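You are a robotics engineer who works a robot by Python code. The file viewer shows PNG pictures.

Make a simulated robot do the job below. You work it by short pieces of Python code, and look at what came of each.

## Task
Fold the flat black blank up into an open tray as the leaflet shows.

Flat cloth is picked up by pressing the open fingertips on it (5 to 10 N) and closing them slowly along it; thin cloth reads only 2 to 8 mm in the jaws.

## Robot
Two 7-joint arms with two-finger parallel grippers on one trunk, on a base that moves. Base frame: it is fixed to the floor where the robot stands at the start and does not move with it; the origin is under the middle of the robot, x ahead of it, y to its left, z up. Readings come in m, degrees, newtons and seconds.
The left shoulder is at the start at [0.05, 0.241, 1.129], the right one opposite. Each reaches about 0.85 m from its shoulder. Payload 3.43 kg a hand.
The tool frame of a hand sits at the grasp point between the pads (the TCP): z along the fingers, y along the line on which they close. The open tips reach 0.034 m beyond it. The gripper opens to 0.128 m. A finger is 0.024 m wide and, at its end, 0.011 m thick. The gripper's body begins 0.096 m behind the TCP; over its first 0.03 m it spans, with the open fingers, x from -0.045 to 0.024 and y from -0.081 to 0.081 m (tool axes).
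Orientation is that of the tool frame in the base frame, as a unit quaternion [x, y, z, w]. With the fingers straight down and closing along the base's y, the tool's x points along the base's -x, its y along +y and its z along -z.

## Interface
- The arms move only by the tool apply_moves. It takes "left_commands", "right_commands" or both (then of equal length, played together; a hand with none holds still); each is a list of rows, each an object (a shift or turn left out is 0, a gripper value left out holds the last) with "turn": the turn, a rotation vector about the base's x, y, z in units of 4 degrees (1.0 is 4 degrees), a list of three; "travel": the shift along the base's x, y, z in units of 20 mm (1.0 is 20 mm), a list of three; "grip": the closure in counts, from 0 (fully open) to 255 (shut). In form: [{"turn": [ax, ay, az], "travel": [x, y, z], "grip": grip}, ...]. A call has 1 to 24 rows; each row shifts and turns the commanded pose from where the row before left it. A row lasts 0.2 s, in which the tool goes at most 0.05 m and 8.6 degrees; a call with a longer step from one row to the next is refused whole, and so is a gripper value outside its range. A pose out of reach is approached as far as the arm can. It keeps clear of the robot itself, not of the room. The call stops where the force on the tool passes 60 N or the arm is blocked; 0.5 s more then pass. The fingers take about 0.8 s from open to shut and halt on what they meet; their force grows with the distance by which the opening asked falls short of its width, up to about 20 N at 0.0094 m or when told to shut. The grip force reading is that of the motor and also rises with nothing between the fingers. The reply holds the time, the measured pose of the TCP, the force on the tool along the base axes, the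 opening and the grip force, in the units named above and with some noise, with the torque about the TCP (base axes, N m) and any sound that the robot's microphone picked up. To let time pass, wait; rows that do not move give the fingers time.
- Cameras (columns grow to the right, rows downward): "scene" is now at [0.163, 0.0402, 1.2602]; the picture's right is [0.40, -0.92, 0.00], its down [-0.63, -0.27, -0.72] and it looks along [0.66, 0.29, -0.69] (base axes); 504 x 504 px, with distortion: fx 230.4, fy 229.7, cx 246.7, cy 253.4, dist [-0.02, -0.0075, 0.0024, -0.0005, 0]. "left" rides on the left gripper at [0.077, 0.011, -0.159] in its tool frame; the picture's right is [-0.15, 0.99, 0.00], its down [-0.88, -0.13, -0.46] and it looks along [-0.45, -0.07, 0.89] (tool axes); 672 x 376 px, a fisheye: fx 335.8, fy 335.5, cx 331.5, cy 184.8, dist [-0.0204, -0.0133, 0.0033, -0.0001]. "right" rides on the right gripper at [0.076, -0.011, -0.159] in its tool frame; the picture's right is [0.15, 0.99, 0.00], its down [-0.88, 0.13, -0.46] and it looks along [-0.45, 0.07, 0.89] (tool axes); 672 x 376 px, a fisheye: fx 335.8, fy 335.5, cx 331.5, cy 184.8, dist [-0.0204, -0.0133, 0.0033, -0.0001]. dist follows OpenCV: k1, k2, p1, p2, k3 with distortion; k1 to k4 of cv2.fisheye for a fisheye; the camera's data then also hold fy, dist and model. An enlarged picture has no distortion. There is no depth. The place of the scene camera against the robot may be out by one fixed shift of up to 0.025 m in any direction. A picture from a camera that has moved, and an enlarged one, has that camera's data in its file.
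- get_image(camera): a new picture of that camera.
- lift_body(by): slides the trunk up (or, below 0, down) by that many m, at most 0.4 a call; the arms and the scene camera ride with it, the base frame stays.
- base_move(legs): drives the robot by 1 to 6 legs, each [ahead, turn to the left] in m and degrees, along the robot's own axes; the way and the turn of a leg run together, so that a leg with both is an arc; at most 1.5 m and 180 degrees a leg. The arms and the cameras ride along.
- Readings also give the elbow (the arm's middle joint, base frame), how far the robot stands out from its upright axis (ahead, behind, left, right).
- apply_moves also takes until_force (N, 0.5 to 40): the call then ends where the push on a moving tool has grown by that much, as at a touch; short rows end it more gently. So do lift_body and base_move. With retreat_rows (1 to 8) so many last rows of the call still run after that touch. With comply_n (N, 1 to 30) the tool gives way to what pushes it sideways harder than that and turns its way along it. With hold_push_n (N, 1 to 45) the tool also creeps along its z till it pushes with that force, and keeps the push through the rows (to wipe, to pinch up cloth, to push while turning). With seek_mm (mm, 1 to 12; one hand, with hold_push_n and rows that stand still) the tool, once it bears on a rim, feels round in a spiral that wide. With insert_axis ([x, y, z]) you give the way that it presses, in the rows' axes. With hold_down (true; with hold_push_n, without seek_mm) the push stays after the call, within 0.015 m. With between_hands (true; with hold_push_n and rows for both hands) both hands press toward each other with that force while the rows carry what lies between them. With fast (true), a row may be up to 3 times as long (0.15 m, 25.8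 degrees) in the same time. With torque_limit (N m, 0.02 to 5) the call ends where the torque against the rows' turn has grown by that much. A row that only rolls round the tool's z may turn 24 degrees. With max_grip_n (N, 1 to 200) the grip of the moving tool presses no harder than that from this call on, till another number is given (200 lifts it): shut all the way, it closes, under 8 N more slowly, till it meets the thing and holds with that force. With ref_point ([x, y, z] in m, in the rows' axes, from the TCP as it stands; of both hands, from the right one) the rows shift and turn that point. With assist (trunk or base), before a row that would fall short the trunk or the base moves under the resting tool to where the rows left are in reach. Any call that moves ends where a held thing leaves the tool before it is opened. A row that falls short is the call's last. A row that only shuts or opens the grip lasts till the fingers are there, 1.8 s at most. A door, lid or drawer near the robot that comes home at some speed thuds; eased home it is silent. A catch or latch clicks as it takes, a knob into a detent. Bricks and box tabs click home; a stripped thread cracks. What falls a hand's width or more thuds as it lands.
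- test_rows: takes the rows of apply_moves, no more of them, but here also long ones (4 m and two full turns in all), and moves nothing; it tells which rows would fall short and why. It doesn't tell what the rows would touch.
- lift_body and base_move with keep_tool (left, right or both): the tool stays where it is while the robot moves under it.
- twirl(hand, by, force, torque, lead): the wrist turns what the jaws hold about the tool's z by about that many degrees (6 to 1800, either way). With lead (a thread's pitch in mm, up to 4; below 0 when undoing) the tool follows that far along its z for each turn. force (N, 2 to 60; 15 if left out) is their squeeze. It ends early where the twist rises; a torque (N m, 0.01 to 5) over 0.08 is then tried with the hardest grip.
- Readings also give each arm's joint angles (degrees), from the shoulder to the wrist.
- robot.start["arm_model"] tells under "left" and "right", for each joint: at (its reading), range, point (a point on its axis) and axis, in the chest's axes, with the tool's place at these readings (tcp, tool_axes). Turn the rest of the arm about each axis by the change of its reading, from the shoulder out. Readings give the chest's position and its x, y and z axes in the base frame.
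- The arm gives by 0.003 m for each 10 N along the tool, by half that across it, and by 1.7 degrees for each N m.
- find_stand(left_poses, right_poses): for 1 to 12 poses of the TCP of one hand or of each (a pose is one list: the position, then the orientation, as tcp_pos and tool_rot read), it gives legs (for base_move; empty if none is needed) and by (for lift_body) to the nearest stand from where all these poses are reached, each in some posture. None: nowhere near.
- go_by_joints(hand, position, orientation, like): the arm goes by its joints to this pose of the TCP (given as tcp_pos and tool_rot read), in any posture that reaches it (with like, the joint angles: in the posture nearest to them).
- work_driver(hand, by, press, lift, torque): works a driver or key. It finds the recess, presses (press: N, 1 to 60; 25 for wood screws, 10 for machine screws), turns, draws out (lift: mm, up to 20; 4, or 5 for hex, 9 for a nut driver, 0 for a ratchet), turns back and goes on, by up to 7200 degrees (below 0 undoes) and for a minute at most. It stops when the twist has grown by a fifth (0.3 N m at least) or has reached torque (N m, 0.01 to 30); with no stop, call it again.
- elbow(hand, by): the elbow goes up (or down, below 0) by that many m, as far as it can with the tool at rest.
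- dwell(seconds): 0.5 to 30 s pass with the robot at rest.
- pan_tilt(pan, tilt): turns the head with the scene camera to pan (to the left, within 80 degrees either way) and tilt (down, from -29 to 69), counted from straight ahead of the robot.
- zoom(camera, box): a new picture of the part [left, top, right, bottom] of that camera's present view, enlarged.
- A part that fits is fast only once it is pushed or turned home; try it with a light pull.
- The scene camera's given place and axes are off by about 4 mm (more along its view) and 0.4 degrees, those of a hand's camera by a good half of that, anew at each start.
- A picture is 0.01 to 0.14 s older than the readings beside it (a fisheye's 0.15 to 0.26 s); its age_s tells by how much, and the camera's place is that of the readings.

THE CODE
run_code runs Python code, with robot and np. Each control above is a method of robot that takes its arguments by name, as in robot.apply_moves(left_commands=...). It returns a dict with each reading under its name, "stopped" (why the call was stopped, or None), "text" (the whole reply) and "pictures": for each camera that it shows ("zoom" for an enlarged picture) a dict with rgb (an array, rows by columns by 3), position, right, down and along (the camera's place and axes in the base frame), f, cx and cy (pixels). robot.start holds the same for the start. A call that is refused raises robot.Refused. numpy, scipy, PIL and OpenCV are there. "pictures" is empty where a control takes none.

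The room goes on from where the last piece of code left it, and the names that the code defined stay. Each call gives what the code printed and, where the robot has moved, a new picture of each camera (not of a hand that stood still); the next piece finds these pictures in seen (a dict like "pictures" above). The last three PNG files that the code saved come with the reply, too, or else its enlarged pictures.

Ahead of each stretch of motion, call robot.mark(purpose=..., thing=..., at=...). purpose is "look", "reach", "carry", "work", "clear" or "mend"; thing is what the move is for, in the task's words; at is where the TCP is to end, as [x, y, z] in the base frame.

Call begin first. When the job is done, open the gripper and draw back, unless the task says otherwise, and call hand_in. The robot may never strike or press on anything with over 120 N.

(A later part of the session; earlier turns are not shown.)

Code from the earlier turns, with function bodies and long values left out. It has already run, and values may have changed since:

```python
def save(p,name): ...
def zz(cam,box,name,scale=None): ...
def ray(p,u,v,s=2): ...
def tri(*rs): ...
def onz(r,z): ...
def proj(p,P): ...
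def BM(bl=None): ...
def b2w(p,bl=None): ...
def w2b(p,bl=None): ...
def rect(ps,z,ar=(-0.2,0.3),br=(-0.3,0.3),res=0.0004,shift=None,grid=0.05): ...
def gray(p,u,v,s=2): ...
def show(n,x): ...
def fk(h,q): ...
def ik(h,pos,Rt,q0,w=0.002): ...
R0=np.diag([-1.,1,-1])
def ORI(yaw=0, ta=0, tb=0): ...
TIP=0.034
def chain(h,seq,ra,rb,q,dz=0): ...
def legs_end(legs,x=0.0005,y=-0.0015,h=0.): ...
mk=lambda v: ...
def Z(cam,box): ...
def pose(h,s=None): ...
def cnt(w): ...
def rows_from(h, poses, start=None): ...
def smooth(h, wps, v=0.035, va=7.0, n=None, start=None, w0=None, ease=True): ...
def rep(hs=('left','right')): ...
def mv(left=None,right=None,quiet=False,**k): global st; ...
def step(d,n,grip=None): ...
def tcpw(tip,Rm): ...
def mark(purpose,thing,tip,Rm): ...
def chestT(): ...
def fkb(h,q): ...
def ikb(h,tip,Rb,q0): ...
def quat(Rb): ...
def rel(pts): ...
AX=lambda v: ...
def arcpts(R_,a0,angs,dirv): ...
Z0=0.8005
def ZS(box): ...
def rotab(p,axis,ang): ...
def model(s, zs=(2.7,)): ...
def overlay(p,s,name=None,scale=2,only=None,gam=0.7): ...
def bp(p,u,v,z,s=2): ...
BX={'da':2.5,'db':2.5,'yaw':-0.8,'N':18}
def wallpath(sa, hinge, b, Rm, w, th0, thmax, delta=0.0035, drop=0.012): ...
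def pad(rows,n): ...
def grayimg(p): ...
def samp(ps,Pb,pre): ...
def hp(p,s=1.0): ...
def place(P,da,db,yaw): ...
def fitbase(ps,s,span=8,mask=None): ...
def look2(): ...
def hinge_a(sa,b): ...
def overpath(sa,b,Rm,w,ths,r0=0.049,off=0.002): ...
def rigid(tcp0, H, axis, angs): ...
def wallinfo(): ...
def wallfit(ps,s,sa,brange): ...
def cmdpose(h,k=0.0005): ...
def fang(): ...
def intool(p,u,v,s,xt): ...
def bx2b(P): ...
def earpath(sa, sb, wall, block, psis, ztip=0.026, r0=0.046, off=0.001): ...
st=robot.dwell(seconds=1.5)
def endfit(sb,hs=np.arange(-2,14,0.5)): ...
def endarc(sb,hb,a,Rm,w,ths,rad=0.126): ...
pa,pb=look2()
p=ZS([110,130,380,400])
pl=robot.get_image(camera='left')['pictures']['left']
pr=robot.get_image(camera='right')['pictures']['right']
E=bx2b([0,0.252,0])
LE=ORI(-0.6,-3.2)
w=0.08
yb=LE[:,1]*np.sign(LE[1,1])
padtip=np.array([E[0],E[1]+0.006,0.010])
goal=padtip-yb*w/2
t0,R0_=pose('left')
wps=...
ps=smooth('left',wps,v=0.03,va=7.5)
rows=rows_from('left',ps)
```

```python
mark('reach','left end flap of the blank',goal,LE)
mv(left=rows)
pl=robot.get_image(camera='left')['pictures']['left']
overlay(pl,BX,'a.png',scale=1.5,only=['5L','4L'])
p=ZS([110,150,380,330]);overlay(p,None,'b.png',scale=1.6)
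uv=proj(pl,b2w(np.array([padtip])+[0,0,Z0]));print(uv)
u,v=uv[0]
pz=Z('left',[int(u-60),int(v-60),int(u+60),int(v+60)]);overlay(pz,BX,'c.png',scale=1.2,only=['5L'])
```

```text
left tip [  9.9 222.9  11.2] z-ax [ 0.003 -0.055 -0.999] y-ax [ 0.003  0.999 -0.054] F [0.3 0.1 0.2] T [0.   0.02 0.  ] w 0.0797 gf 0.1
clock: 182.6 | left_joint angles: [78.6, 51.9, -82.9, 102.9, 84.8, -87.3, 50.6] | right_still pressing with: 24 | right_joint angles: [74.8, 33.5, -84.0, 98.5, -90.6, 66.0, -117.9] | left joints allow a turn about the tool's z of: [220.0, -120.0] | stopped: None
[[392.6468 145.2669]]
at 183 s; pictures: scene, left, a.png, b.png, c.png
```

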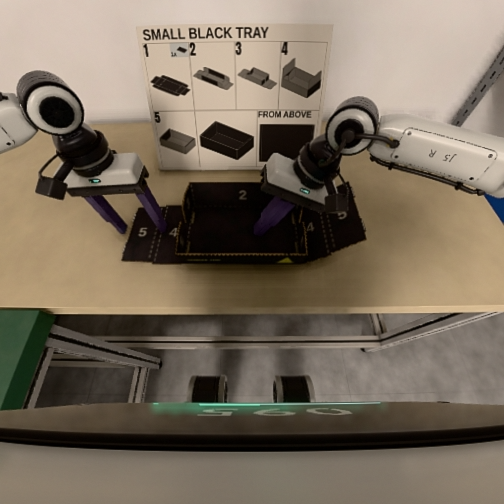

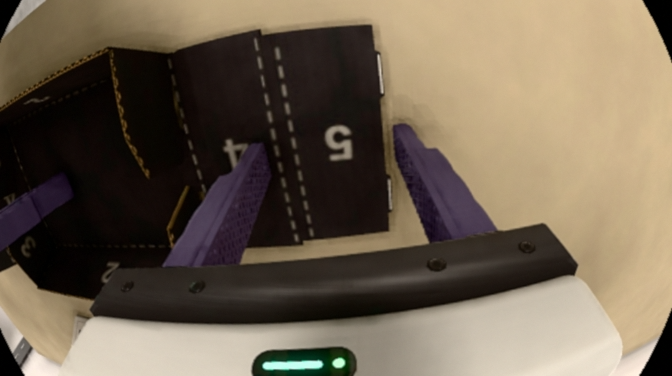

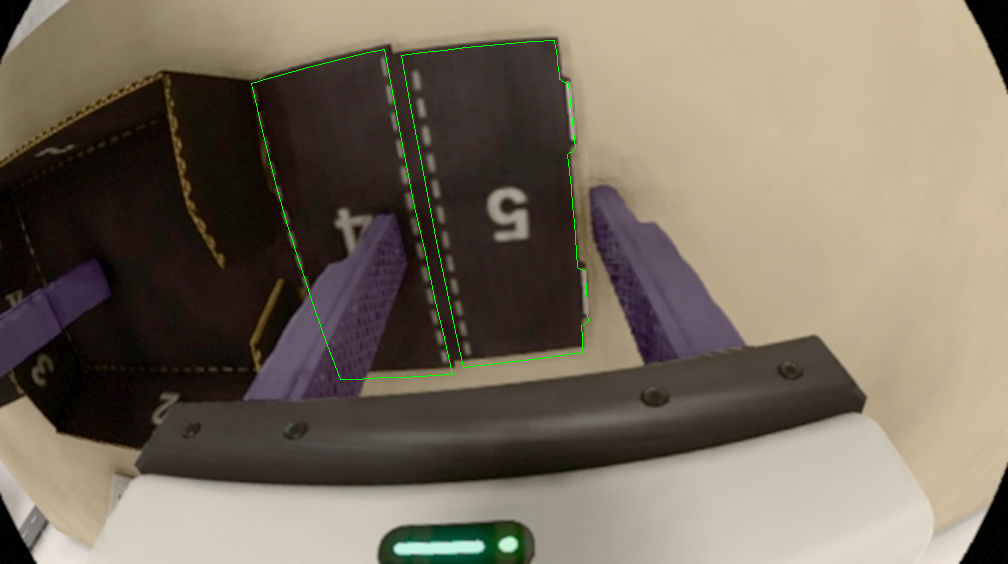

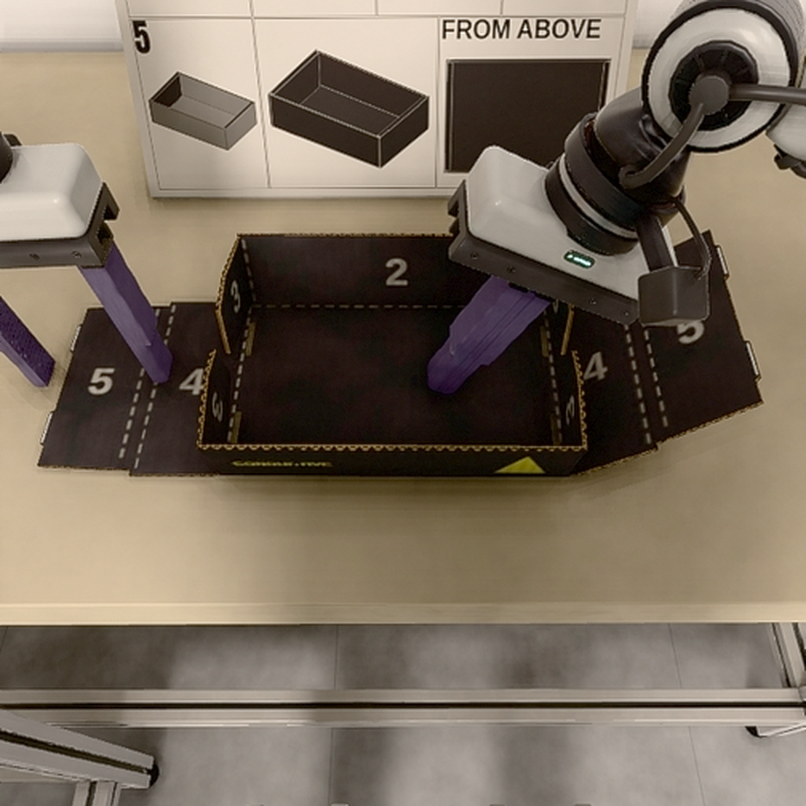

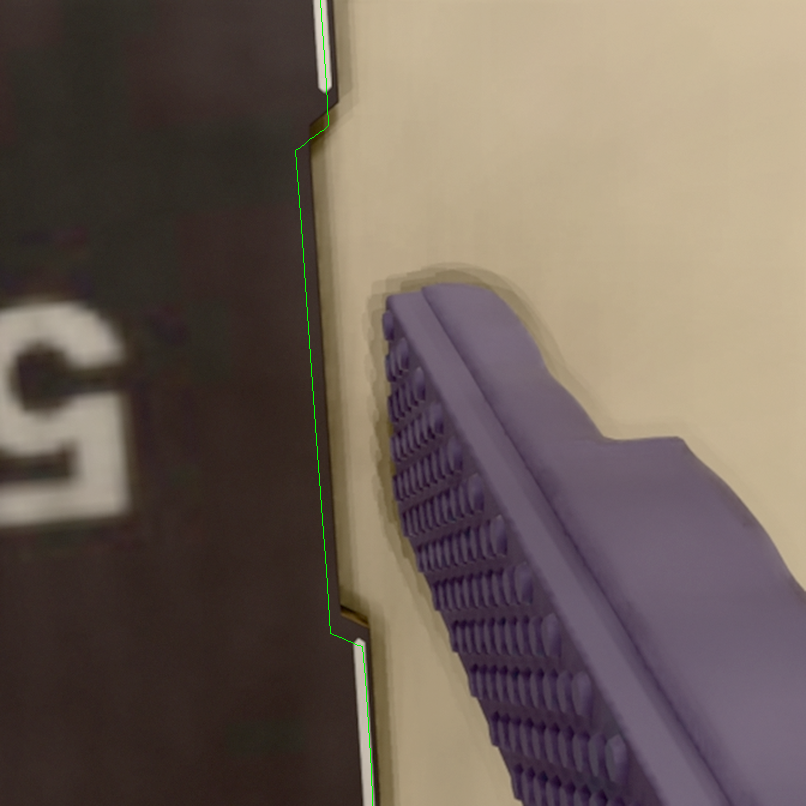

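```python
mv(left=step([0,-0.001,-0.014],7),until_force=2.5)
t,Rm=pose('left');print('outer pad',np.round((t+yb*w/2)*1000,1))
```

```text
left tip [ 10.  221.3   2.1] z-ax [ 0.003 -0.054 -0.999] y-ax [ 0.001  0.999 -0.054] F [0.1 0.3 0.9] T [ 0.02 -0.01  0.01] w 0.0797 gf 0.0
clock: 184.3 | left_joint angles: [77.6, 51.7, -83.2, 102.8, 83.9, -86.4, 50.7] | right_still pressing with: 24 | right_joint angles: [74.8, 33.5, -84.0, 98.5, -90.6, 66.0, -117.9] | left joints allow a turn about the tool's z of: [220.0, -120.0] | stopped in row 6 (left hand): the force on the tool changed by as much as was asked; the commanded pose now lies on the row's line, as far along as the tool got | stopped: stopped in row 6 (left hand): the force on the tool changed by as much as was asked; the commanded pose now lies on the row's line, as far along as the tool got
outer pad [ 10.4 261.3  -0.2]
at 184 s; pictures: scene, left
```

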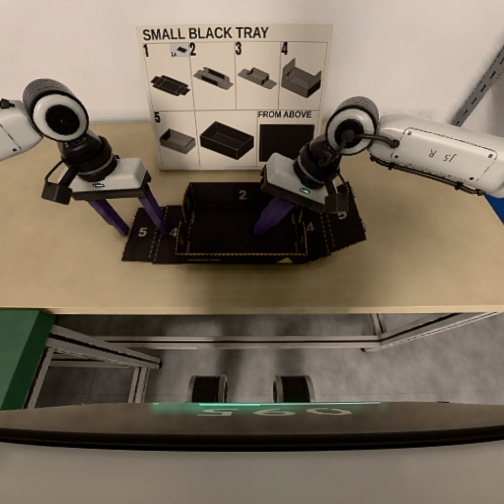

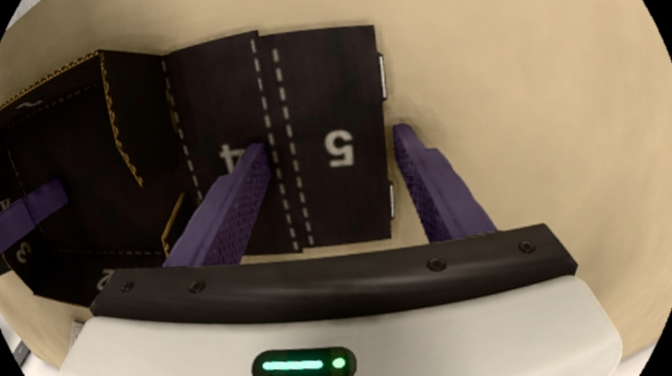

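```python
mark('work','left end wall',np.array([0.01,0.12,0.10]),LE)
mv(left=rel([[0,-0.001,-0.002],[0,-0.004,-0.0025],[0,-0.007,-0.0025],[0,-0.009,-0.0025],[0,-0.0095,-0.002],[0,-0.0095,-0.002],[0,-0.0095,-0.002]]))
t,Rm=pose('left');print('outer pad',np.round((t+yb*w/2)*1000,1));print(BM().T@np.array(st['left_mean force']) if 'left_mean force' in st else st.keys())
pz=Z('left',[int(u-60),int(v-60),int(u+60),int(v+60)]);overlay(pz,BX,'c.png',scale=1.2,only=['5L'])
```

```text
left tip [ 10.5 216.    2.1] z-ax [-0.    -0.04  -0.999] y-ax [ 0.003  0.999 -0.04 ] F [-2.2  5.1  5.4] T [0.46 0.1  0.07] w 0.0809 gf 2.6
clock: 185.8 | left_mean force: [-3.8, 5.03, 4.72] | left_joint angles: [77.7, 50.2, -83.4, 102.4, 83.3, -87.2, 51.7] | right_mean force: [-2.1, -5.24, 24.02] | right_still pressing with: 24 | right_joint angles: [74.8, 33.5, -84.0, 98.5, -90.7, 66.0, -117.9] | left joints allow a turn about the tool's z of: [220.0, -120.0] | stopped: None
outer pad [ 10.9 255.9  -0.1]
[-2.7407  5.6771  4.72  ]
at 186 s; pictures: scene, left, c.png
```

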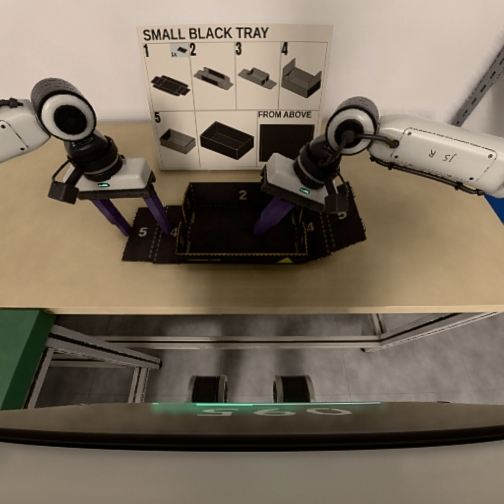

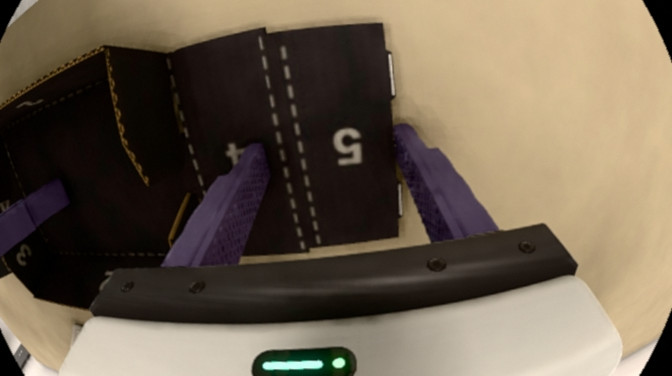

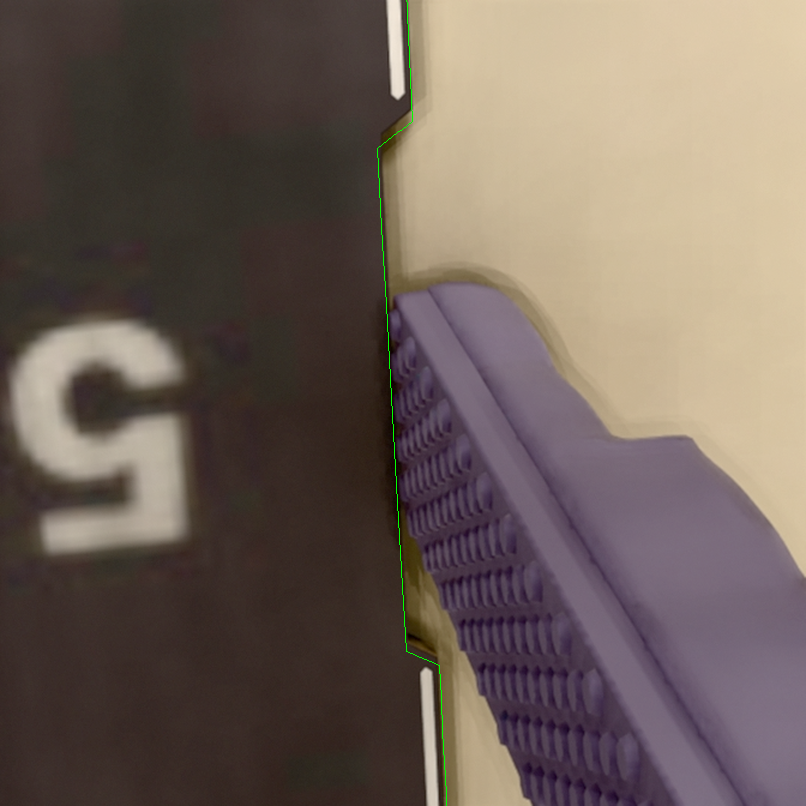

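```python
mv(left=rel([[0,0,0.0012],[0,0,0.0025],[0,0,0.004],[0,-0.0001,0.006],[0,-0.0003,0.009],[0,-0.0005,0.012],[0,-0.0007,0.014]]))
t,Rm=pose('left');print('outer pad',np.round((t+yb*w/2)*1000,1))
print(endfit(+1,hs=np.arange(-2,16,0.5)))
pz=Z('left',[int(u-60),int(v-60),int(u+60),int(v+60)]);overlay(pz,BX,'c.png',scale=1.2,only=['5L'])
```

```text
left tip [ 10.2 215.1  12.4] z-ax [ 0.003 -0.047 -0.999] y-ax [ 0.007  0.999 -0.047] F [0.4 5.6 1. ] T [ 0.25 -0.03 -0.03] w 0.0807 gf 2.5
clock: 187.5 | left_joint angles: [78.6, 50.5, -82.4, 102.9, 84.3, -88.3, 51.7] | right_still pressing with: 24 | right_joint angles: [74.8, 33.5, -84.0, 98.5, -90.6, 66.0, -117.9] | left joints allow a turn about the tool's z of: [220.0, -120.0] | stopped: None
outer pad [ 10.7 255.1  10.2]
(10.0, 0.57)
at 188 s; pictures: scene, left, c.png
```

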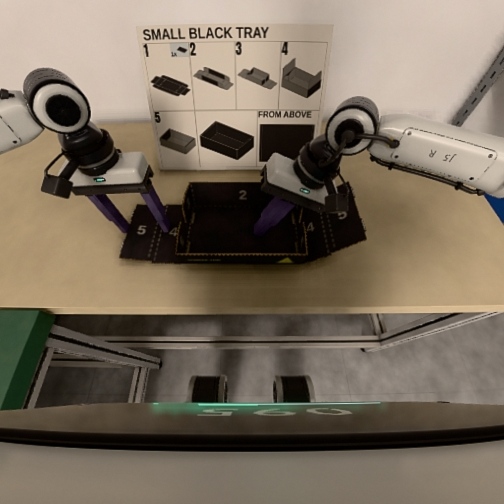

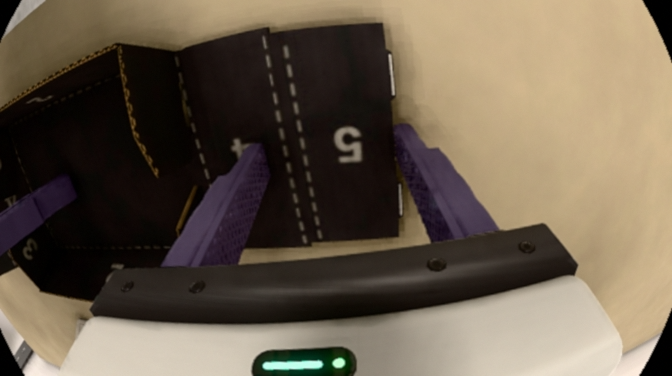

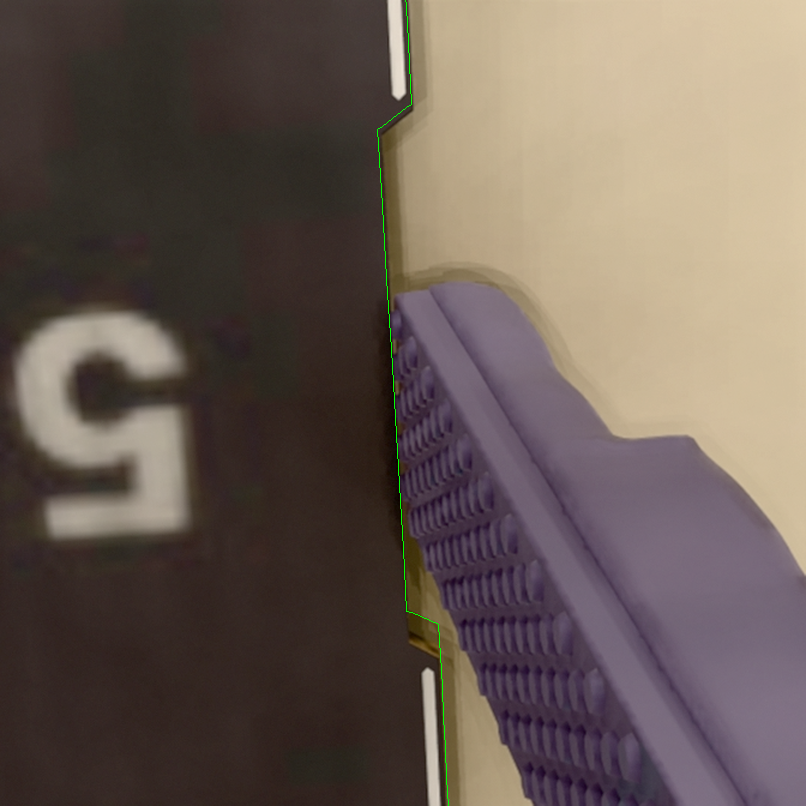

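```python
mv(left=rel([[0,0.003,0.0],[0,0.0062,-0.001],[0,0.0068,-0.005],[0,0.0068,-0.009],[0,0.0065,-0.0108]]))
t,Rm=pose('left');print('outer pad',np.round((t+yb*w/2)*1000,1))
print(endfit(+1,hs=np.arange(-2,16,0.5)))
```

```text
left tip [  9.9 218.    3.3] z-ax [ 0.002 -0.057 -0.998] y-ax [ 0.009  0.998 -0.056] F [ 0.3 -0.5 -0.3] T [-0.02  0.   -0.01] w 0.0795 gf 0.0
clock: 188.8 | left_joint angles: [77.3, 51.2, -82.6, 102.8, 83.8, -86.7, 50.7] | right_still pressing with: 24 | right_joint angles: [74.8, 33.5, -84.0, 98.5, -90.6, 66.0, -117.9] | left joints allow a turn about the tool's z of: [220.0, -120.0] | stopped: None
outer pad [ 10.3 257.9   1. ]
(2.5, 0.5)
at 189 s; pictures: scene, left, 340_zoom.png
```

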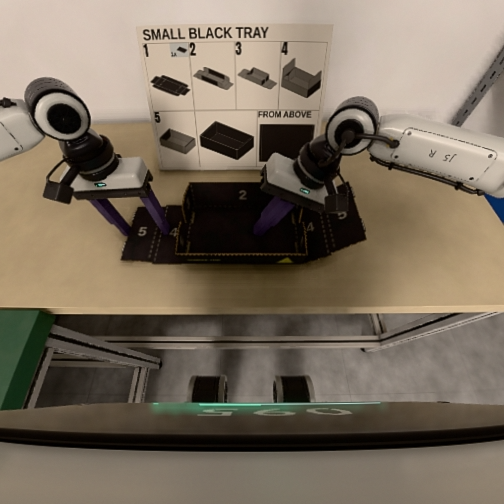

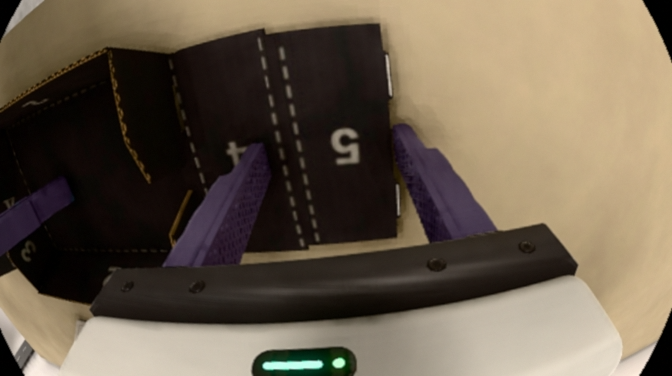

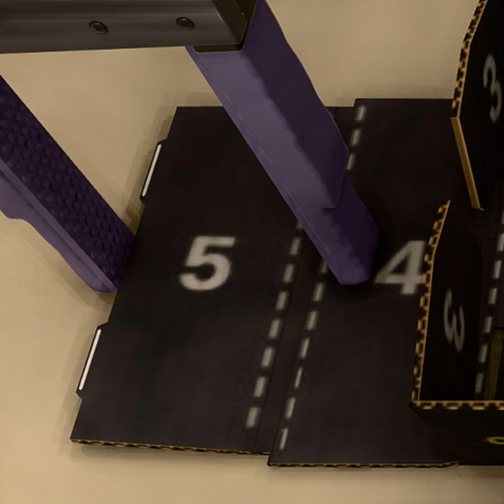

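```python
hbL=0.1255
t,Rm=pose('left')
first=[(np.array([0.010,0.2560,-0.0006])-yb*w/2,LE,None),(np.array([0.010,0.2525,-0.0004])-yb*w/2,LE,None)]
arc=endarc(+1,hbL,0.010,LE,w,[2.3,3.5,5.5,8.5,12.5,17,22,27.5,33,39,45],rad=0.126)
for x in first+arc: print(np.round((x[0]+yb*w/2)*1000,1))
mv(left=rows_from('left',first+arc))
t,Rm=pose('left');print('outer pad',np.round((t+yb*w/2)*1000,1))
p=ZS([100,150,260,310]);overlay(p,dict(BX,**{'4L':45}),'b.png',scale=1.6,only=['4L','5L'])
```

```text
[ 10.  256.   -0.6]
[ 10.  252.5  -0.4]
[ 10.  251.4   0.6]
[ 10.  251.3   3.2]
[ 10.  251.    7.6]
[ 10.  250.3  14.1]
[ 10.  248.8  22.8]
[ 10.  246.3  32.3]
[ 10.  242.7  42.7]
[ 10.  237.8  53.7]
[ 10.  231.8  64.1]
[ 10.  224.1  74.8]
[ 10.  215.4  84.6]
left tip [  9.9 177.5  86.4] z-ax [ 0.003 -0.051 -0.999] y-ax [ 0.007  0.999 -0.051] F [-0.1  2.9  0.6] T [ 0.15  0.01 -0.06] w 0.0801 gf 1.5
clock: 191.8 | left_joint angles: [85.6, 44.9, -78.7, 102.8, 90.2, -96.3, 57.5] | right_still pressing with: 24 | right_joint angles: [74.5, 33.4, -84.2, 98.3, -90.9, 65.8, -118.0] | left joints allow a turn about the tool's z of: [230.0, -110.0] | stopped: None
outer pad [ 10.3 217.5  84.2]
at 192 s; pictures: scene, left, b.png
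```

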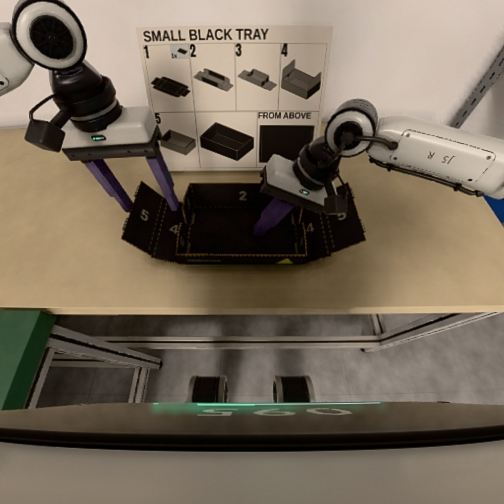

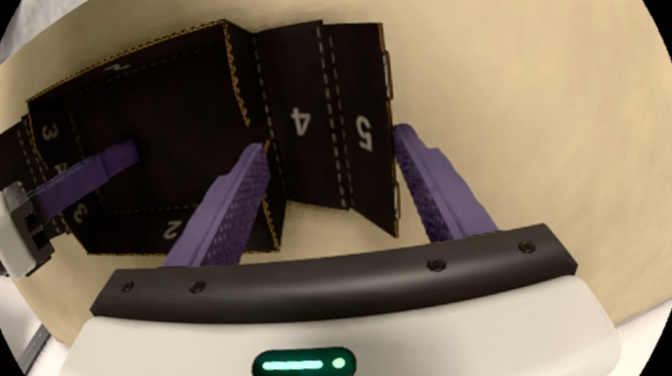

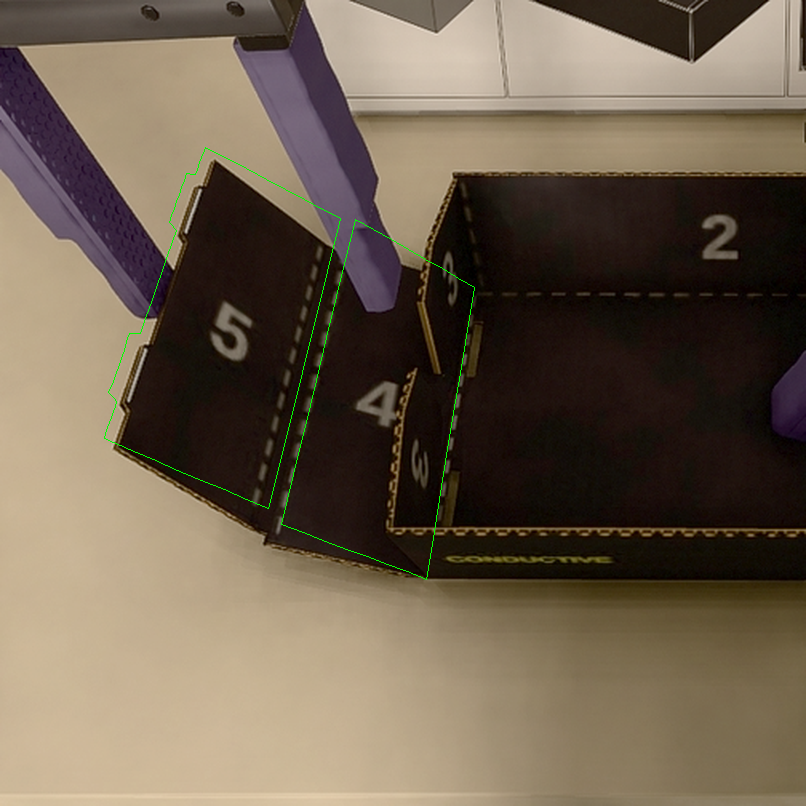

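```python
arc=[]
for uu,zz_ in [(83,92),(72,100),(58,107),(43,112),(29,114.5),(17,115),(9,115)]:
    arc.append((np.array([0.010,hbL+uu/1000,zz_/1000])-yb*w/2,LE,None))
mv(left=rows_from('left',arc,start=cmdpose('left',0.0007)))
t,Rm=pose('left');print('outer pad',np.round((t+yb*w/2)*1000,1))
p=ZS([110,150,270,310]);overlay(p,dict(BX,**{'4L':80,'sL':10}),'b.png',scale=1.6,only=['4L','5L'])
pr=robot.get_image(camera='right')['pictures']['right'];overlay(pr,None,'c.png',scale=1.5)
```

```text
left tip [ 10.4  93.7 118.1] z-ax [-0.005 -0.064 -0.998] y-ax [ 0.007  0.998 -0.064] F [0.8 1.8 0.5] T [ 0.05 -0.02  0.  ] w 0.0794 gf 0.7
clock: 193.7 | left_joint angles: [88.7, 31.7, -77.1, 97.9, 92.3, -99.0, 66.2] | right_still pressing with: 24 | right_joint angles: [74.5, 33.4, -84.2, 98.3, -90.9, 65.7, -118.0] | left joints allow a turn about the tool's z of: [230.0, -100.0] | stopped: None
outer pad [ 10.8 133.7 115.8]
at 194 s; pictures: scene, left, b.png, c.png
```

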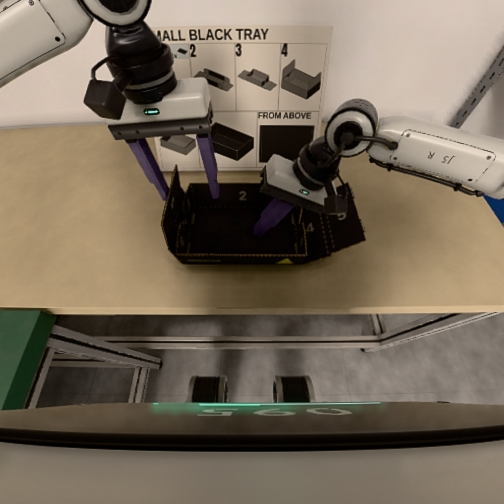

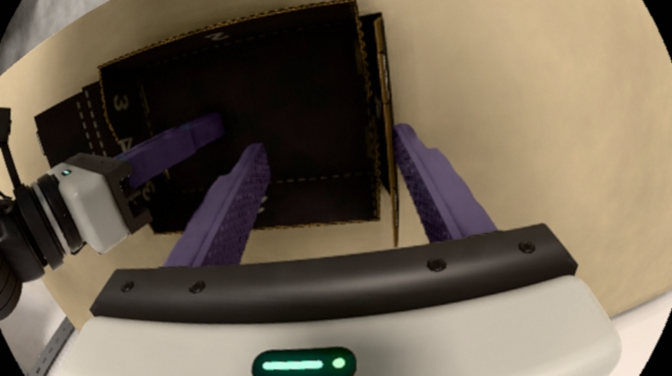

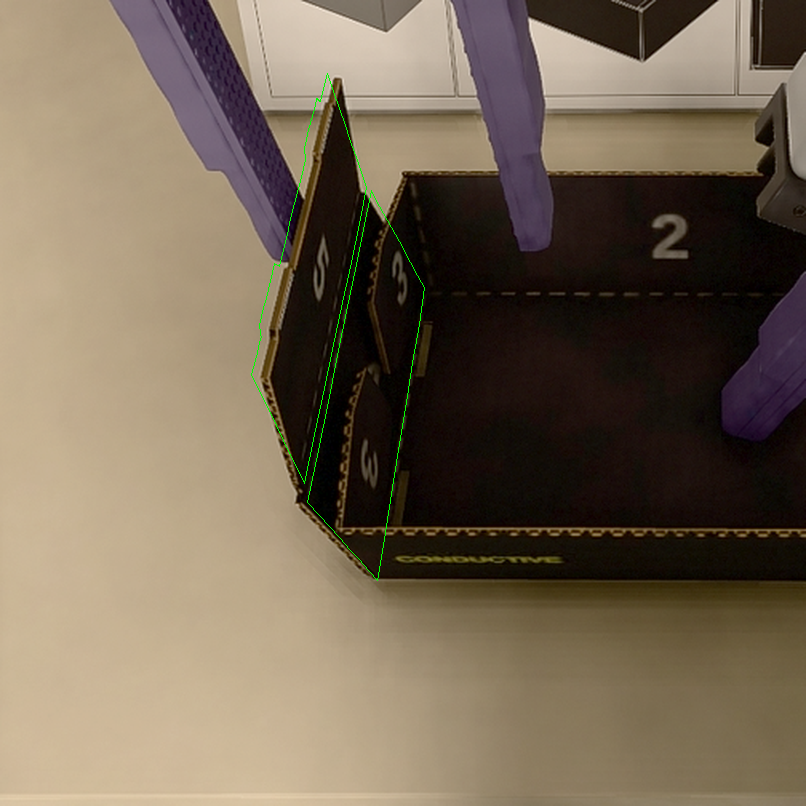

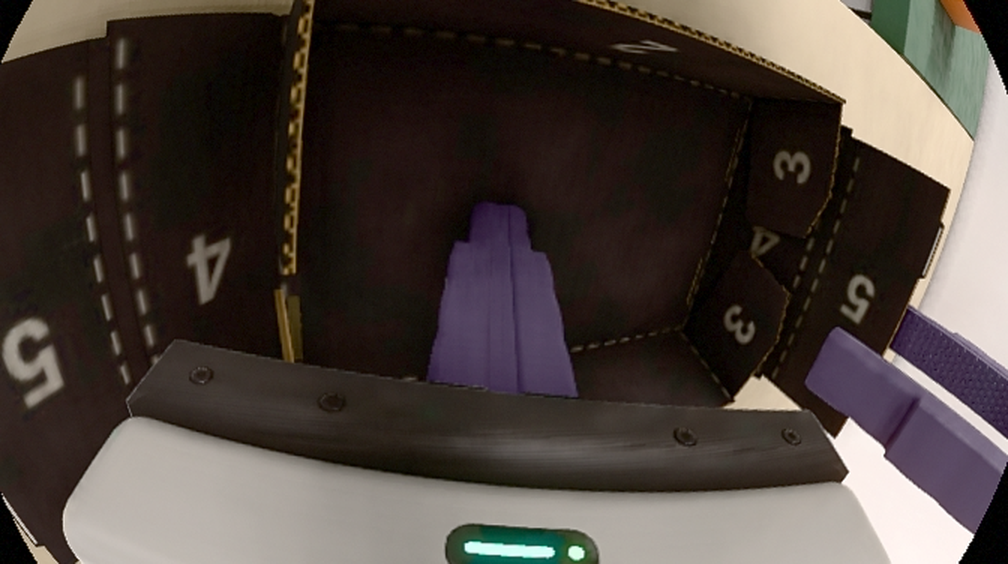

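```python
def inner(sb,hb,a,u,z,Rm,w):
    # hand tip-centre such that the INNER finger's pad corner is u (mm) inward of the hinge, at height z (mm)
    yo=Rm[:,1]*np.sign(Rm[1,1])*sb   # outward along closing line
    return np.array([a,hb-sb*u/1000,z/1000])+yo*w/2
def fing(h,sb,hb):
    t,Rm=pose(h);w_=st[h+'_grip_width'];yo=Rm[:,1]*np.sign(Rm[1,1])*sb
    i=t-yo*w_/2;o=t+yo*w_/2
    print('inner pad u,z',np.round([(hb-i[1])*sb*1000,i[2]*1000],1),'outer pad u,z',np.round([(hb-o[1])*sb*1000,o[2]*1000],1),'a',round(t[0]*1000,1))
LT=ORI(-0.6,-10)
wps=[(inner(1,hbL,0.009,30,119,LE,0.08),LE,0.08),(inner(1,hbL,0.009,-40,110,ORI(-0.6,-6),0.072),ORI(-0.6,-6),0.072),(inner(1,hbL,0.009,-125,100,LT,0.06),LT,0.06)]
ps=smooth('left',wps,v=0.028)
rows=rows_from('left',ps);print(len(rows));print(robot.test_rows(left_commands=rows)['text'])
mark('reach','left inner wall, from outside',wps[-1][0],LT)
mv(left=rows);fing('left',1,hbL)
p=ZS([100,150,260,310]);overlay(p,dict(BX,**{'4L':35,'sL':3}),'b.png',scale=1.6,only=['4L','5L'])
pl=robot.get_image(camera='left')['pictures']['left'];overlay(pl,dict(BX,**{'4L':35,'sL':3}),'a.png',scale=1.5,only=['5L','4L'])
```

```text
10
every row is in reach
left tip [  7.5 281.6  95.8] z-ax [ 0.004 -0.171 -0.985] y-ax [ 0.015  0.985 -0.171] F [-0.7  0.5 -1.1] T [-0.01 -0.01  0.  ] w 0.0598 gf 0.1
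clock: 196.8 | left_joint angles: [81.3, 62.3, -72.3, 100.6, 95.5, -94.4, 37.7] | right_still pressing with: 24 | right_joint angles: [74.5, 33.4, -84.1, 98.4, -90.9, 65.7, -118.0] | left joints allow a turn about the tool's z of: [210.0, -130.0] | stopped: None
inner pad u,z [-126.7  100.9] outer pad u,z [-185.6   90.7] a 7.5
at 197 s; pictures: scene, left, b.png, a.png
```

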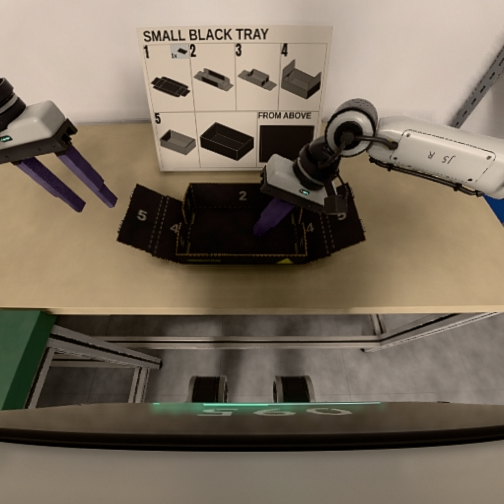

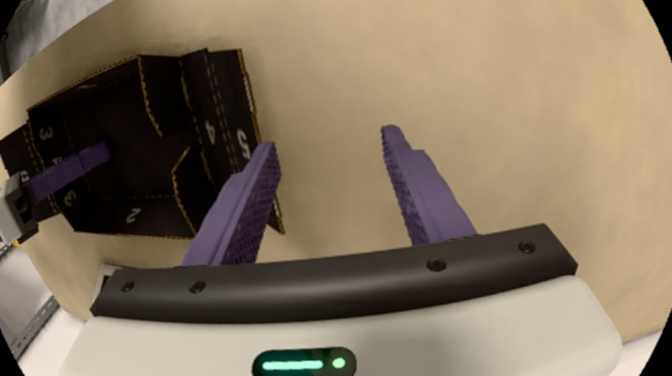

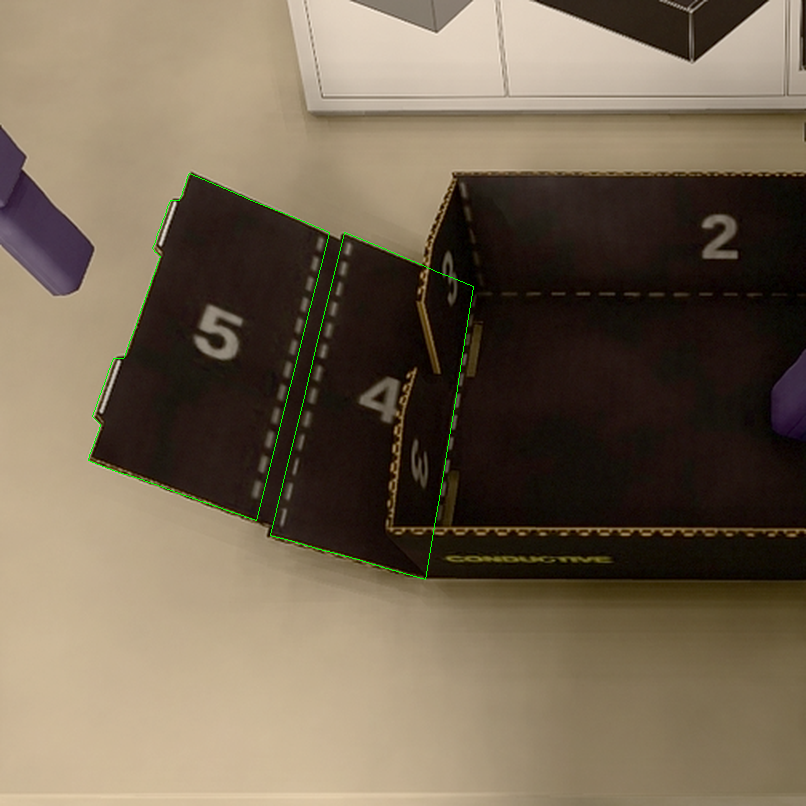

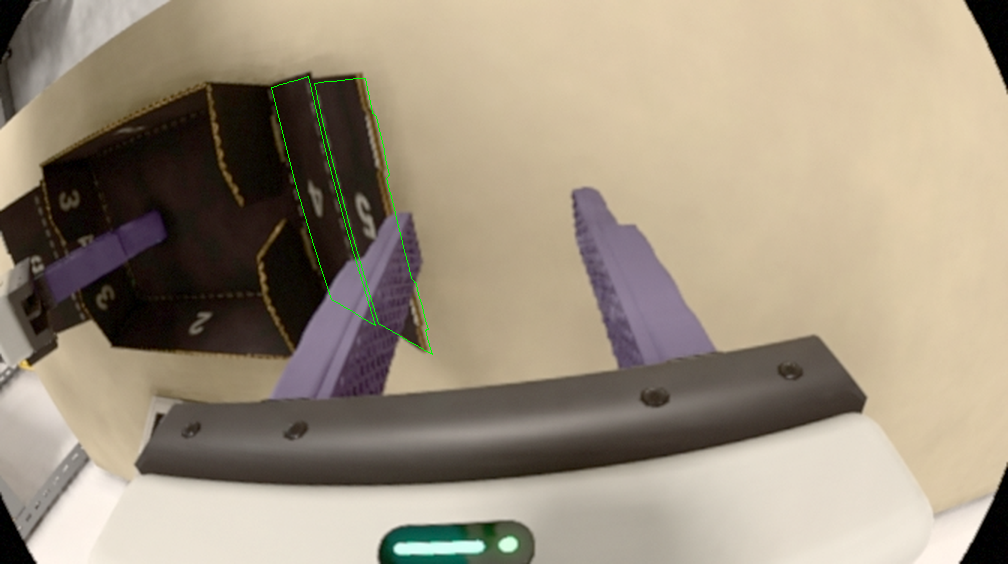

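```python
def rollpt(phi,r=46,alpha=90,lean=10):
    f=np.radians(phi);al=np.radians(alpha-90);L=np.radians(lean)
    c1=np.array([63.4*np.sin(al),1.6+63.4*np.cos(al)]);f1=al+(f-al)/2
    c2=c1+6.4*np.array([np.sin(f1),np.cos(f1)]);d=np.array([np.sin(f),np.cos(f)]);n=np.array([-np.cos(f),np.sin(f)])
    off=5.25*np.array([np.cos(L),np.sin(L)])+5*np.array([-np.sin(L),np.cos(L)])
    p1=c2+r*d+6.1*n-off; p2=c2+r*d+1.1*n
    return p1 if p1@n>p2@n else p2
path=[(-124,88),(-119,72),(-113,67),(-104,76),(-89,89),(-72,100),(-53,108),(-34,111.5),(-18,112.5),(-4,112.3)]+[tuple(rollpt(f)) for f in (20,30,38,45)]
print(np.round(path,1))
ps=[(inner(1,hbL,0.0085,u_,z_,LT,0.06),LT,None) for u_,z_ in path]
mark('work','left inner wall',inner(1,hbL,0.0085,8,25,LT,0.009),LT)
mv(left=rows_from('left',ps));fing('left',1,hbL)
p=ZS([120,150,260,290]);overlay(p,dict(BX,**{'4L':90,'sL':22,'5L':22}),'b.png',scale=1.6,only=['4L','5L'])
pr=Z('right',[420,20,672,300]);overlay(pr,None,'c.png',scale=1.3)
```

```text
[[-124.    88. ]
 [-119.    72. ]
 [-113.    67. ]
 [-104.    76. ]
 [ -89.    89. ]
 [ -72.   100. ]
 [ -53.   108. ]
 [ -34.   111.5]
 [ -18.   112.5]
 [  -4.   112.3]
 [   6.8  110.8]
 [  15.1  108.2]
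 [  21.3  105.2]
 [  26.4  101.9]]
left tip [  8.6 129.4  95.3] z-ax [-0.002 -0.174 -0.985] y-ax [ 0.014  0.985 -0.174] F [ 0.3  2.6 -0.4] T [ 0.07 -0.    0.  ] w 0.0593 gf 0.1
clock: 199.9 | left_joint angles: [86.6, 42.4, -77.7, 102.1, 94.9, -91.8, 59.3] | right_still pressing with: 24 | right_joint angles: [75.3, 33.5, -83.8, 98.7, -90.4, 66.5, -117.6] | left joints allow a turn about the tool's z of: [230.0, -110.0] | stopped: None
inner pad u,z [ 25.3 100.5] outer pad u,z [-33.1  90.2] a 8.6
at 200 s; pictures: scene, left, b.png, c.png
```

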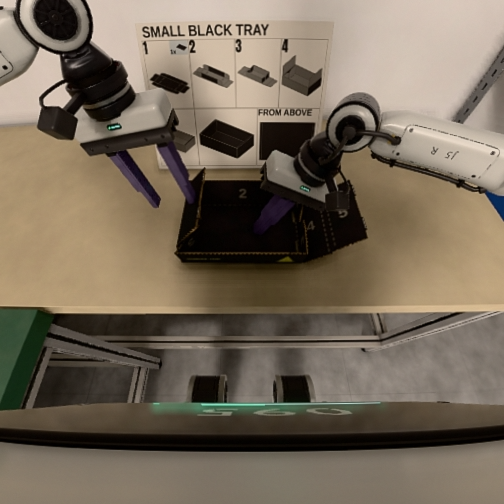

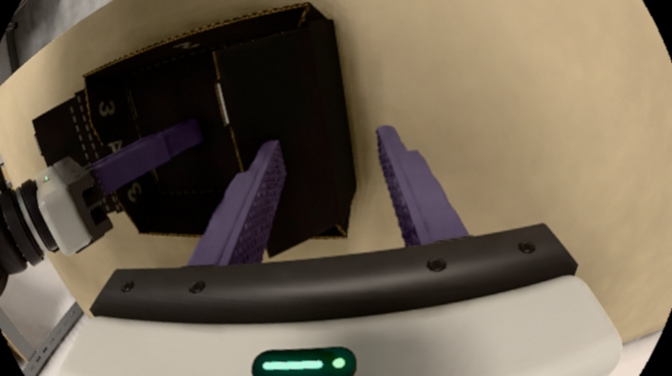

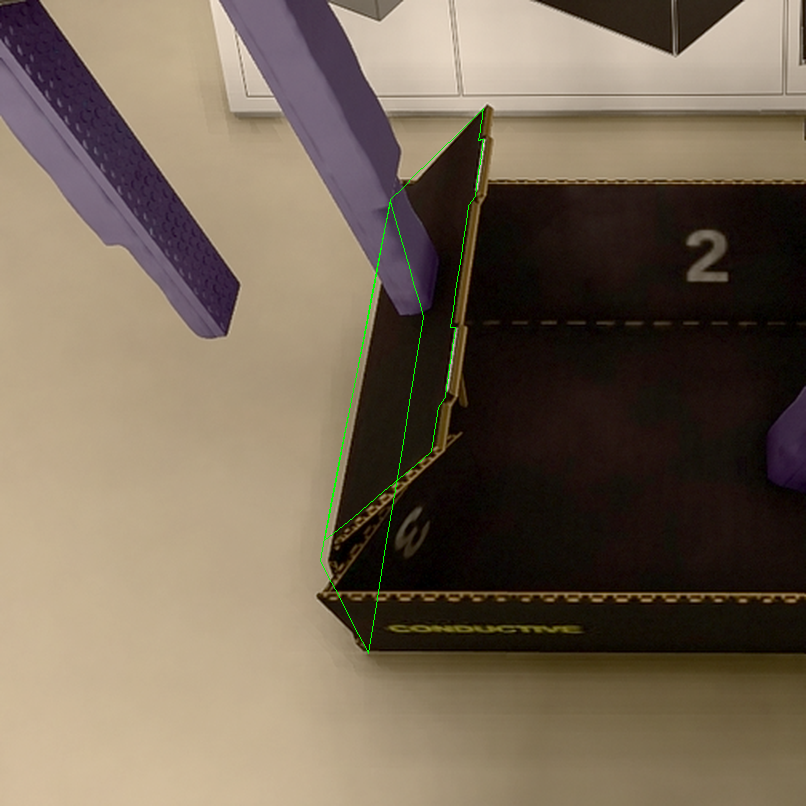

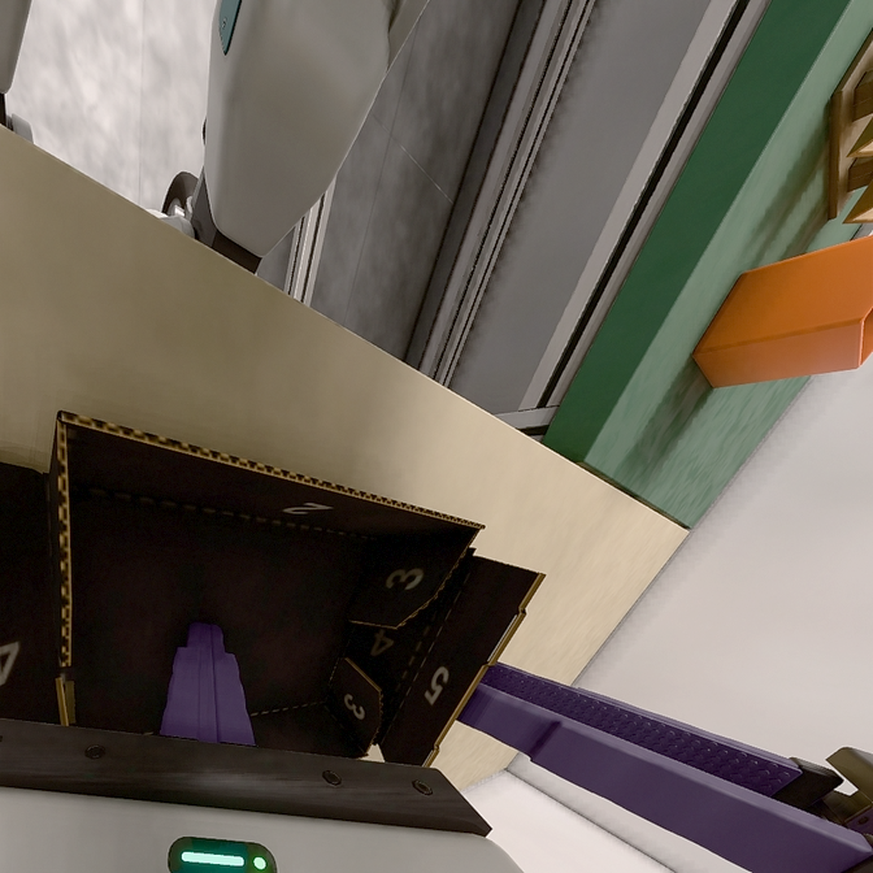

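```python
S=dict(BX,**{'4L':94,'sL':20,'5L':20,'N':78,'F':78,'NL':112,'FL':112})
p=ZS([165,165,245,275]);overlay(p,S,'a.png',scale=1.8,only=['4L','5L','N','F','NL','FL'],gam=0.5);overlay(p,None,'b.png',scale=1.8,gam=0.5)
pr=Z('right',[450,70,620,260]);overlay(pr,S,'c.png',scale=1.3,only=['4L','5L','N','F','NL','FL'],gam=0.5)
```

```text
at 200 s; pictures: a.png, b.png, c.png
```

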